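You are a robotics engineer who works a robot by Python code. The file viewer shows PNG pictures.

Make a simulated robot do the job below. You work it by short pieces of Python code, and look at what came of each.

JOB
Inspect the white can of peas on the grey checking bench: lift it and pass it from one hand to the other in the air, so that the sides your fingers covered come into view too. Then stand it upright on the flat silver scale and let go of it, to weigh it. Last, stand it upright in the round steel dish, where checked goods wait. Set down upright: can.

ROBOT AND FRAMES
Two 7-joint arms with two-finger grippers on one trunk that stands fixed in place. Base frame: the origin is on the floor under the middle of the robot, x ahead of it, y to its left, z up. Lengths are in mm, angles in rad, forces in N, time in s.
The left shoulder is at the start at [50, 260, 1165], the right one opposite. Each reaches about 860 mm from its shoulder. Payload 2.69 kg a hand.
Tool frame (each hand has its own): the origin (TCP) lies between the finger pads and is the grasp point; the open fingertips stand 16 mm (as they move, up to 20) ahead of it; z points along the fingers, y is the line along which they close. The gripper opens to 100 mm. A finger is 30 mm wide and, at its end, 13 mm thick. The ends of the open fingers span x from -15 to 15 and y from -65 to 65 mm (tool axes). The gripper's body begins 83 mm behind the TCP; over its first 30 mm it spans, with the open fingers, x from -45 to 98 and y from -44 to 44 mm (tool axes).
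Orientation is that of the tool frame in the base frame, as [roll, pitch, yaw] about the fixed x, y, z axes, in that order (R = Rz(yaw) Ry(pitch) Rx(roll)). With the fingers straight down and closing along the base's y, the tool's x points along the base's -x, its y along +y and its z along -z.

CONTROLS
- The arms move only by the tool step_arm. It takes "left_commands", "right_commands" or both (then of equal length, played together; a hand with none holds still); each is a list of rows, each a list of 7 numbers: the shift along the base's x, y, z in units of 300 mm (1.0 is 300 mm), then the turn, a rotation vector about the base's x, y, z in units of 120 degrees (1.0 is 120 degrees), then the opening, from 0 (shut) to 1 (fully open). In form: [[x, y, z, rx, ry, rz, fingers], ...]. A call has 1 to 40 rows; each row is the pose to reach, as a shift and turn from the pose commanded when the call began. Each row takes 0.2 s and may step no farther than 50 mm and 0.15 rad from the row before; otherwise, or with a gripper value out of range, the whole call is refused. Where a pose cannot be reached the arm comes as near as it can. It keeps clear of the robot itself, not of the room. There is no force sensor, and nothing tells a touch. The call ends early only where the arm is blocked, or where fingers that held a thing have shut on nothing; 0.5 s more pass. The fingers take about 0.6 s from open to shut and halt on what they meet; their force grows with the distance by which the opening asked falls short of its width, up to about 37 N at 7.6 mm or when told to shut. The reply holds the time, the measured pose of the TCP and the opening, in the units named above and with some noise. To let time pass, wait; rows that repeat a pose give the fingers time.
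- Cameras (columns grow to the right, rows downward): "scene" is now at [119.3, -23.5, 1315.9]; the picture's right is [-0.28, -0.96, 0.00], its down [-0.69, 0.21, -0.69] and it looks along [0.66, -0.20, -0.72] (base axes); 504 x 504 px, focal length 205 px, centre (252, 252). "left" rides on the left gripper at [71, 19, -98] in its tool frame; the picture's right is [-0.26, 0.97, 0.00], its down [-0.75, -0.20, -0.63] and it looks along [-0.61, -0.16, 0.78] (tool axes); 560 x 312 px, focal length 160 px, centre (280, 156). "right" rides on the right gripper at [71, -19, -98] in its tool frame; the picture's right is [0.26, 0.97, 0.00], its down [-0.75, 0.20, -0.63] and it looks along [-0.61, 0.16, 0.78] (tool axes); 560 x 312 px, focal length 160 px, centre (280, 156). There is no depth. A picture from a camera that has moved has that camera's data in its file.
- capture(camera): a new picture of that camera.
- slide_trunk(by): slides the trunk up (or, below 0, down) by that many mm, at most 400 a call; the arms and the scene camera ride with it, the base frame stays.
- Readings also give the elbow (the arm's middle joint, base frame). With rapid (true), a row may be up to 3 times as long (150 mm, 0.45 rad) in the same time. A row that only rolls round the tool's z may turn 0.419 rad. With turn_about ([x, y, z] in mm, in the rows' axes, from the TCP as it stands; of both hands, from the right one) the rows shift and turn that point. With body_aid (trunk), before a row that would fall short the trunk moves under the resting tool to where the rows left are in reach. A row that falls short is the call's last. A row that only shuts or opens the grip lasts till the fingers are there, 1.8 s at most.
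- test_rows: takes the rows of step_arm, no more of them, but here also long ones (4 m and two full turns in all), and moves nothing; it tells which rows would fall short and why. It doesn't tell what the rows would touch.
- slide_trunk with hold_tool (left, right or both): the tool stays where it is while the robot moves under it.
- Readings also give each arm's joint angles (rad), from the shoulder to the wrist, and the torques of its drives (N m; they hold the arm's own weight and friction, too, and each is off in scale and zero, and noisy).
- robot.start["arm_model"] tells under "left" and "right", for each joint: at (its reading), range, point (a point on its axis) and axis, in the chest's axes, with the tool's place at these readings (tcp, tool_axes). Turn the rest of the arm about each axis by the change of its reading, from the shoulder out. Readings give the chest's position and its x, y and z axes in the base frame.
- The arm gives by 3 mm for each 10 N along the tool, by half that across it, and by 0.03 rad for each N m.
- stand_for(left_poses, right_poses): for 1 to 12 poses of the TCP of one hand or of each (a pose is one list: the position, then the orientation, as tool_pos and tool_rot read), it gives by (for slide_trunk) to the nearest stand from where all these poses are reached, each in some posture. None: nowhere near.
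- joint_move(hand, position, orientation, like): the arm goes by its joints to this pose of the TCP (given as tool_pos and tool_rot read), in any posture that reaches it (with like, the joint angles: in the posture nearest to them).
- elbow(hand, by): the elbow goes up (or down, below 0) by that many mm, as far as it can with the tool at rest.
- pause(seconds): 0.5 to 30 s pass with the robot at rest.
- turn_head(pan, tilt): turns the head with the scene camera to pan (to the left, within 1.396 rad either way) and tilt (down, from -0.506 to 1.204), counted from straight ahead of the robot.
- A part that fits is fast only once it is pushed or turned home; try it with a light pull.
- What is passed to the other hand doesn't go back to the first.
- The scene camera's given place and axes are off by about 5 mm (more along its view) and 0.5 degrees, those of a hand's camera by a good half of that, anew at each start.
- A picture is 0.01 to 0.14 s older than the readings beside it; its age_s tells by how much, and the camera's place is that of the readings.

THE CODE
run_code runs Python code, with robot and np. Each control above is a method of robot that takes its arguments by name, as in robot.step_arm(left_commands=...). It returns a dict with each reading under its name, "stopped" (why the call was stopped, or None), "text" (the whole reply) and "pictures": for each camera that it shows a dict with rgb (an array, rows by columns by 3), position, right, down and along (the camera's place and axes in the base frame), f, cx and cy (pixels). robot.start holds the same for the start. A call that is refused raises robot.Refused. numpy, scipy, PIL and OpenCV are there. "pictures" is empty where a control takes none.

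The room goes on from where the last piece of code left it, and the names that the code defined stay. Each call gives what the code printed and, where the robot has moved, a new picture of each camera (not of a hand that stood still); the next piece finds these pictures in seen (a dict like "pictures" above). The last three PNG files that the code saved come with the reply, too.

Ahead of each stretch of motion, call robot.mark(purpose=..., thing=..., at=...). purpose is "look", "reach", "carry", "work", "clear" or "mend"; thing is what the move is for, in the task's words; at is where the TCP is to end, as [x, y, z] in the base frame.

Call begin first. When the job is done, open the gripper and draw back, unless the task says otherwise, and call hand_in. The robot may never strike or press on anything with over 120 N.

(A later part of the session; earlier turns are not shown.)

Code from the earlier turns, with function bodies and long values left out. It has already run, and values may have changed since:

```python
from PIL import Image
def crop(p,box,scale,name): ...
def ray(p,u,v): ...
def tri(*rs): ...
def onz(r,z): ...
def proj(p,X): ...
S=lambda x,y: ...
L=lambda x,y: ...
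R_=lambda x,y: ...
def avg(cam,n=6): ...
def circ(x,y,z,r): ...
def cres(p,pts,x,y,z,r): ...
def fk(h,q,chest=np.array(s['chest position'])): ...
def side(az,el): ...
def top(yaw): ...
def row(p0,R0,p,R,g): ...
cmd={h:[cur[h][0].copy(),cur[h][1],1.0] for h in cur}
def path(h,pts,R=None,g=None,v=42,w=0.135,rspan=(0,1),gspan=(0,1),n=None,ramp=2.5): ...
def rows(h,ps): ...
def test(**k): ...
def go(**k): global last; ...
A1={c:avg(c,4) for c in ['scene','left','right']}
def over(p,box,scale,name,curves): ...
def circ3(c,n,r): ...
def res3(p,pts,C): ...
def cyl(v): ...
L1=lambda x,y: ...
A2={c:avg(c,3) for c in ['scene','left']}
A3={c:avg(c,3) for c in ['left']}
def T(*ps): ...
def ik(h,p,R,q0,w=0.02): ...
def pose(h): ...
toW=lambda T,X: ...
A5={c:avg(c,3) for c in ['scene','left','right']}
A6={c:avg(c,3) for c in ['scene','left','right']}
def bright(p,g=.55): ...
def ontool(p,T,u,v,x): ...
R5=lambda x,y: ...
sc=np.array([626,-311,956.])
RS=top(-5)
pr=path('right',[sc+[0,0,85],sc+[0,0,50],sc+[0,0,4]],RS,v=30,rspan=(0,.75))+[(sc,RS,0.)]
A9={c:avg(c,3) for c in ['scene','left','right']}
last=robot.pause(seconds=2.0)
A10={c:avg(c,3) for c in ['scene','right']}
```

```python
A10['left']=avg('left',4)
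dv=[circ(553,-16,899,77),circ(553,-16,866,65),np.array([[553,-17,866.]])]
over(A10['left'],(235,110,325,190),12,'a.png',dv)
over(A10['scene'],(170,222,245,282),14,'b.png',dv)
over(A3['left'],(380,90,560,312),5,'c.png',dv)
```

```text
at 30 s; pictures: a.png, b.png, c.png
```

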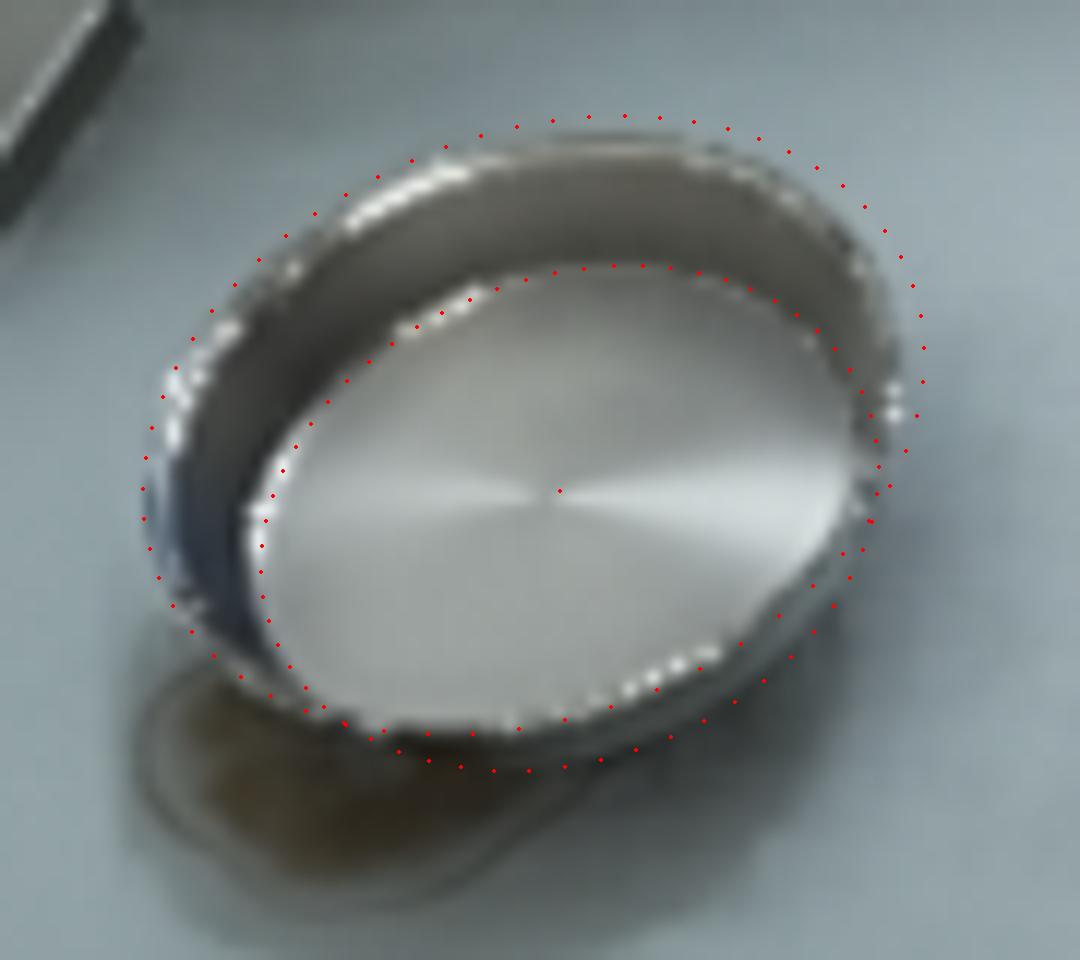

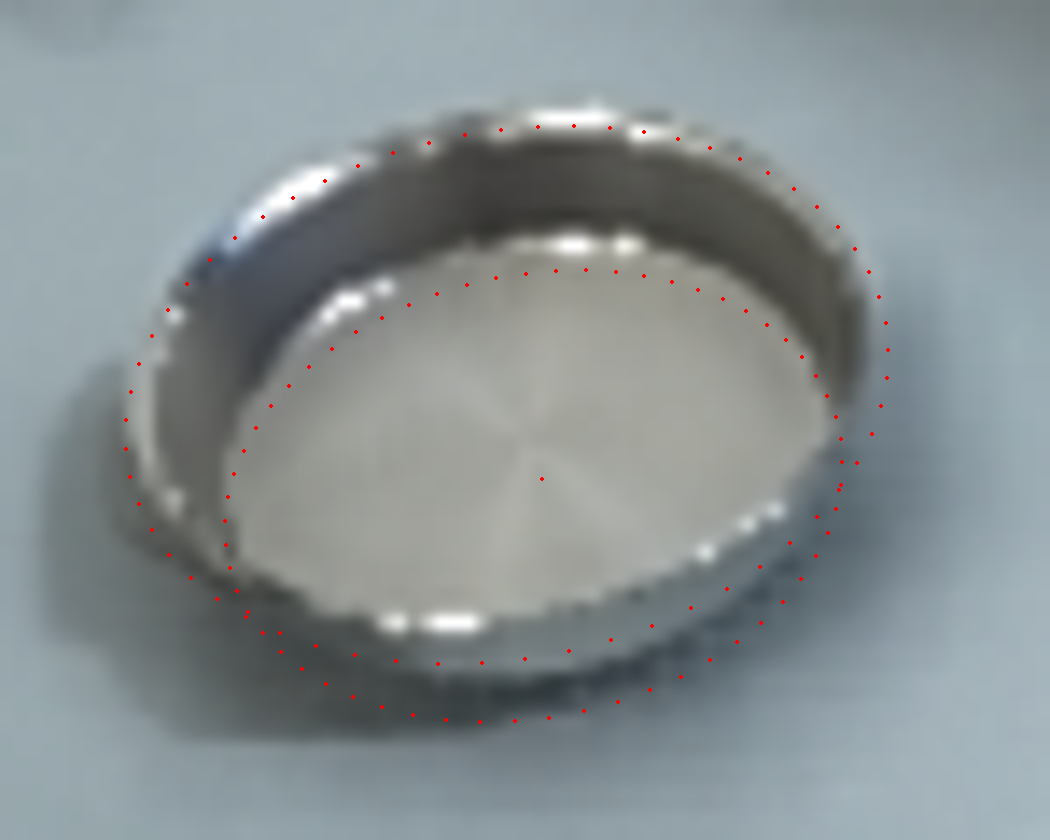

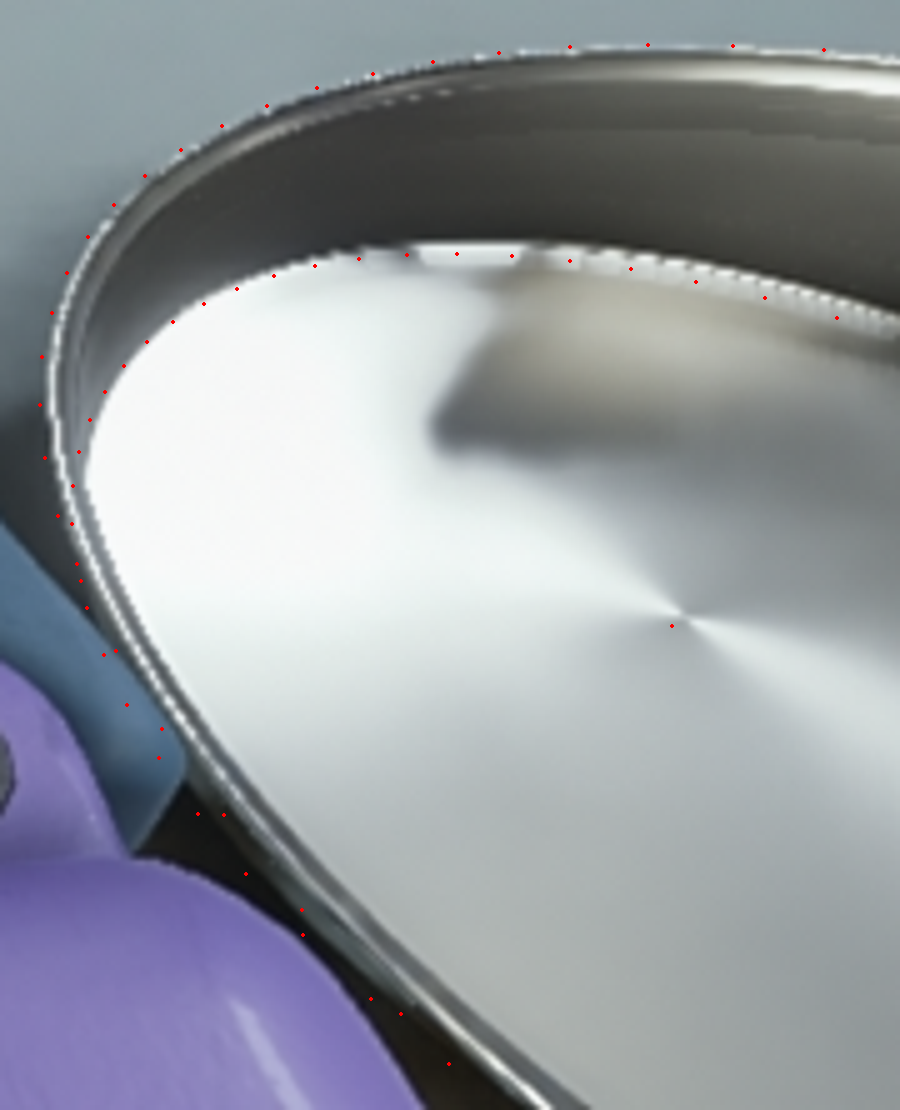

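```python
print(tri(ray(A3['left'],517.2,213.2),ray(A10['left'],280.6,151.3),ray(A10['scene'],207.7,254),L(685,190),L1(1458,490)))
ds=np.array([554,-15.5,945.5]);RD=top(5)
cmd['right'][2]=0.
pr=path('right',[sc+[0,0,30],sc+[0,0,75],ds+[0,0,90],ds+[0,0,45],ds+[0,0,4]],RD,v=30,rspan=(.1,.8))+[(ds,RD,0.)]
t=test(right=pr);print(t,np.array([p[0] for p in pr]).round())
if 'every row' in t:
    robot.mark(purpose='reach',thing='white can of peas on the scale',at=sc.tolist())
    go(right=[(sc,RS,.87),(sc,RS,0.)])
    if 78<last['right_grip_width']<87:
        robot.mark(purpose='carry',thing='white can of peas into the round steel dish',at=ds.tolist())
        go(right=pr)
```

```text
(array([555.3, -15.7, 870.3]), [0.9, 2.6, 2.3, 2.5, 1.2])
every row is in reach [[ 626. -311.  962.]
 [ 626. -311.  980.]
 [ 626. -311. 1009.]
 [ 620. -287. 1023.]
 [ 613. -259. 1028.]
 [ 606. -230. 1031.]
 [ 599. -201. 1032.]
 [ 592. -173. 1033.]
 [ 585. -144. 1033.]
 [ 578. -115. 1033.]
 [ 571.  -86. 1032.]
 [ 564.  -58. 1030.]
 [ 557.  -29. 1024.]
 [ 554.  -16. 1003.]
 [ 554.  -15.  973.]
 [ 554.  -15.  955.]
 [ 554.  -16.  950.]
 [ 554.  -16.  946.]]
stopped None
t: 31.6
left_tool_pos: [469.7, 141.7, 1072.6]
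left_tool_rot: [-3.134, -1.346, -1.315]
left_grip_width: 99.6
left_joint angles: [0.967, 1.133, -1.005, 2.025, -0.813, 0.602, -1.005]
left_joint torques: [12.13, 4.28, 6.66, 2.74, 0.47, -0.54, -0.33]
left_elbow: [182.3, 556.1, 1088.9]
right_tool_pos: [626.8, -310.5, 953.7]
right_tool_rot: [3.141, 0.004, 3.055]
right_grip_width: 82.8
right_joint angles: [1.587, 0.621, -1.623, 1.086, -1.541, 1.534, -2.594]
right_joint torques: [20.63, -1.49, 5.47, -1.07, -0.14, 0.14, 0.01]
right_elbow: [330.3, -435.7, 1168.7]
right joints allow a turn about the tool's z of: [5.585, -0.349]
trunk travel left (down, up): [-223.0, 99.0]
chest position: [0.5, 0.1, 1166.0]
chest axes: [[1.0, 0.0, 0.0], [0.0, 1.0, 0.0], [0.0, 0.0, 1.0]]
head pan, tilt: [-0.288, 0.808]
stopped None
t: 35.4
left_tool_pos: [468.6, 140.1, 1072.6]
left_tool_rot: [-3.13, -1.346, -1.323]
left_grip_width: 99.6
left_joint angles: [0.969, 1.133, -1.005, 2.025, -0.813, 0.602, -1.004]
left_joint torques: [11.75, 4.16, 6.87, 2.7, 0.54, -0.59, -0.38]
left_elbow: [183.6, 553.1, 1087.4]
right_tool_pos: [553.2, -16.6, 950.5]
right_tool_rot: [-3.14, 0.005, -3.057]
right_grip_width: 82.8
right_joint angles: [1.588, 0.136, -1.632, 1.197, -1.534, 1.52, -2.166]
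right_joint torques: [16.71, -1.85, 4.1, -1.27, -0.48, -0.38, 0.05]
right_elbow: [379.0, -287.6, 1170.9]
right joints allow a turn about the tool's z of: [5.236, -0.698]
trunk travel left (down, up): [-223.0, 99.0]
chest position: [-0.1, -0.7, 1164.6]
chest axes: [[1.0, 0.0, 0.0009], [0.0, 1.0, 0.0], [-0.0009, 0.0, 1.0]]
head pan, tilt: [-0.288, 0.808]
at 35 s; pictures: scene, right
```

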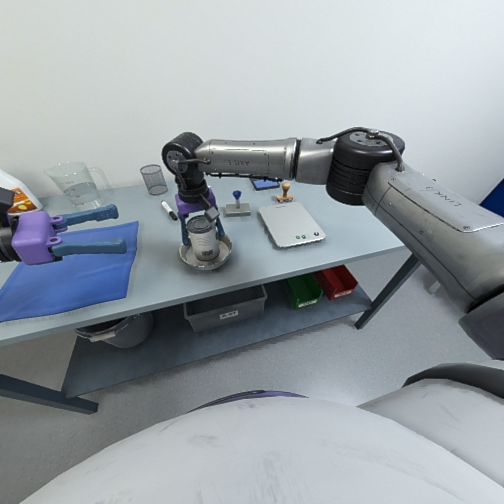

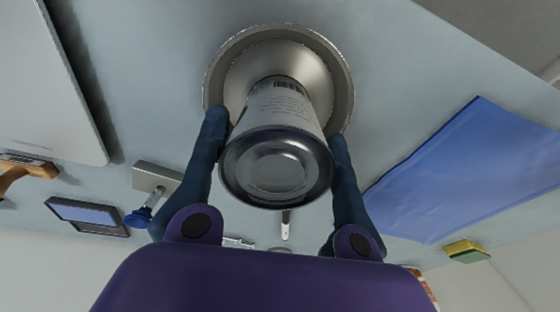

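```python
p1=ds+[0,0,4];pEnd=np.array([515,-130,1100.])
save=list(cmd['right']);cmd['right']=[p1,RD,1.]
up=path('right',[p1+[0,0,45],p1+[0,0,125],pEnd],v=34)
cmd['right']=save
pr=[(p1,RD,.85),(p1,RD,1.)]+up
t=test(right=pr);print(t,np.array([p[0] for p in pr]).round())
if 'every row' in t:
    robot.mark(purpose='clear',thing='white can of peas in the round steel dish',at=pEnd.tolist())
    go(right=pr)
    A11={c:avg(c,3) for c in ['scene','left','right']}
    crop(A11['scene'],(140,150,340,290),6,'a.png')
    crop(A11['left'],(200,60,360,200),7,'b.png')
```

```text
every row is in reach [[ 554.  -16.  950.]
 [ 554.  -16.  950.]
 [ 554.  -16.  956.]
 [ 554.  -16.  974.]
 [ 554.  -16. 1004.]
 [ 554.  -16. 1034.]
 [ 549.  -29. 1060.]
 [ 541.  -53. 1076.]
 [ 532.  -80. 1086.]
 [ 523. -108. 1095.]
 [ 517. -124. 1099.]
 [ 515. -130. 1100.]]
stopped None
t: 38.3
left_tool_pos: [469.5, 140.6, 1072.7]
left_tool_rot: [-3.133, -1.345, -1.318]
left_grip_width: 99.6
left_joint angles: [0.97, 1.133, -1.005, 2.025, -0.813, 0.602, -1.0]
left_joint torques: [12.53, 4.44, 7.1, 3.08, 0.42, -0.57, -0.27]
left_elbow: [183.6, 553.1, 1087.4]
right_tool_pos: [515.4, -131.2, 1101.0]
right_tool_rot: [3.141, 0.006, -3.057]
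right_grip_width: 100.2
right_joint angles: [1.82, 0.478, -1.503, 1.506, -1.361, 1.759, -2.169]
right_joint torques: [18.94, -2.33, 6.09, -2.16, -0.05, 0.19, -0.01]
right_elbow: [342.1, -392.0, 1240.0]
right joints allow a turn about the tool's z of: [5.585, -0.698]
trunk travel left (down, up): [-223.0, 99.0]
chest position: [0.6, -0.7, 1163.5]
chest axes: [[1.0, 0.0, 0.0001], [0.0, 1.0, 0.0002], [-0.0001, -0.0002, 1.0]]
head pan, tilt: [-0.288, 0.808]
at 38 s; pictures: scene, right, a.png, b.png
```

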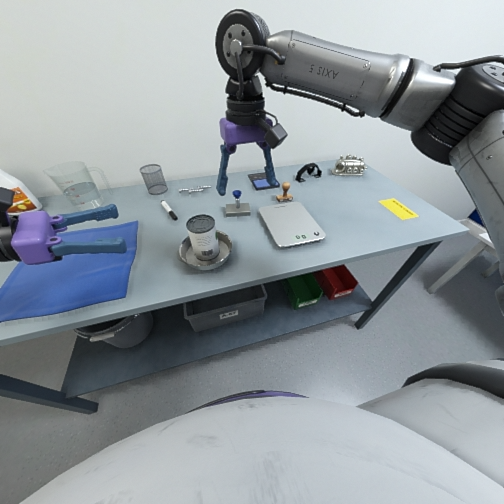

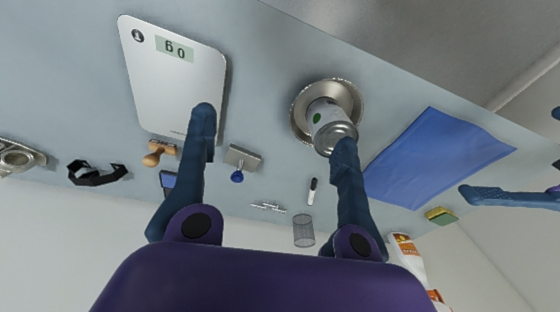

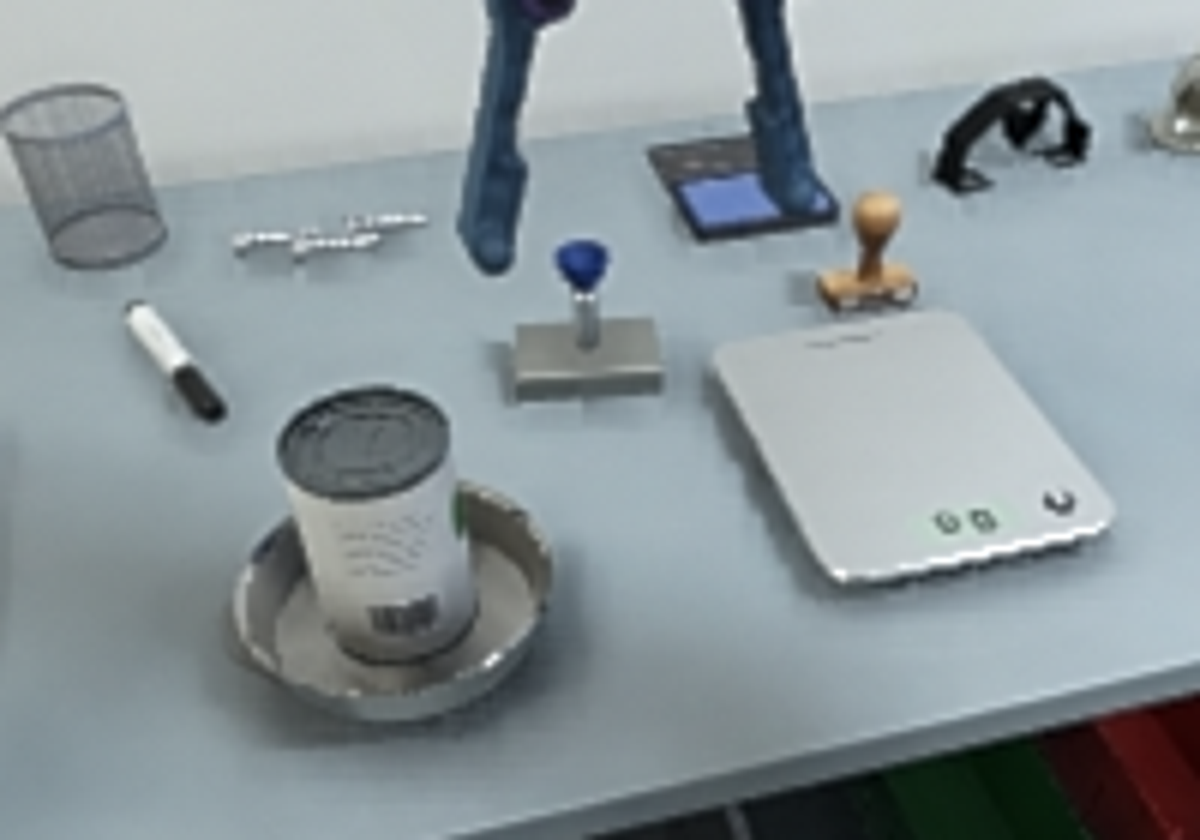

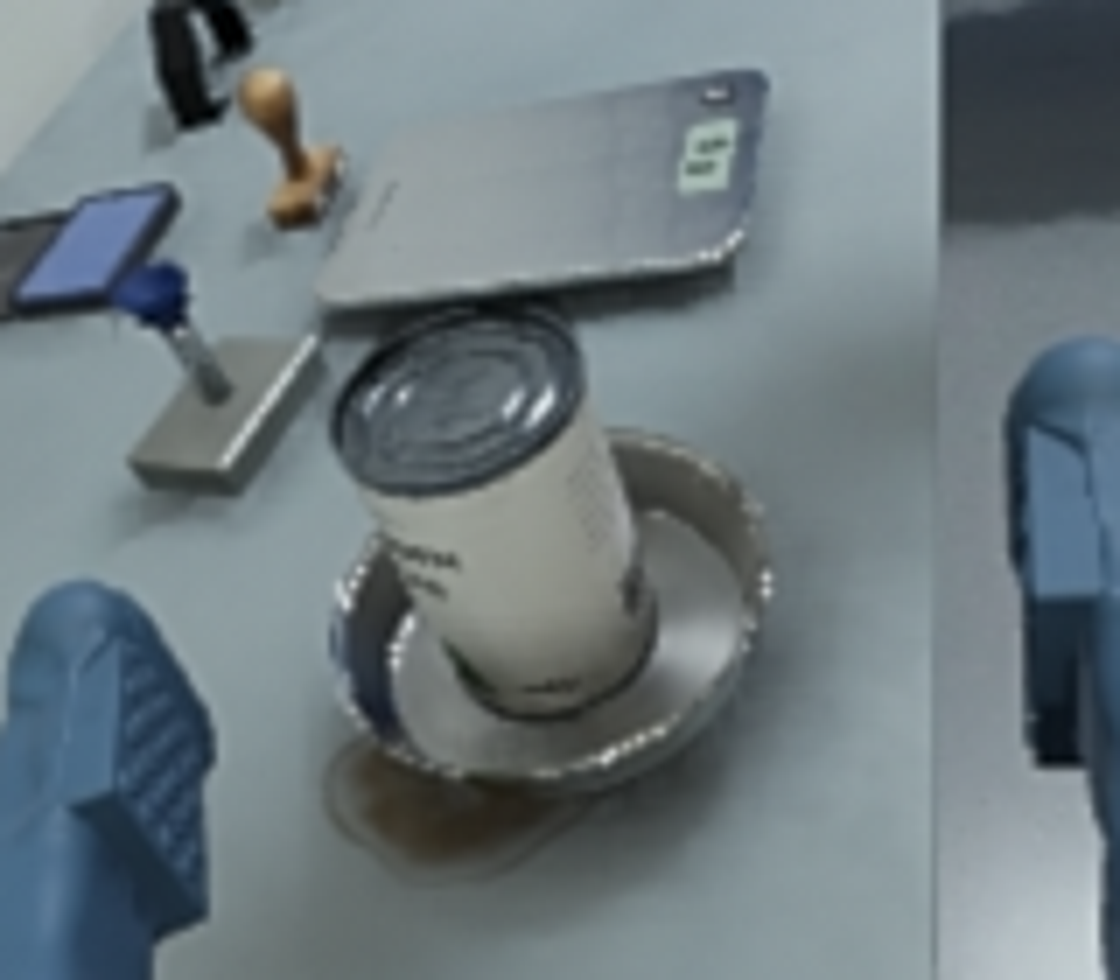

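Request:
hand_in()

```text
Handed in.
```

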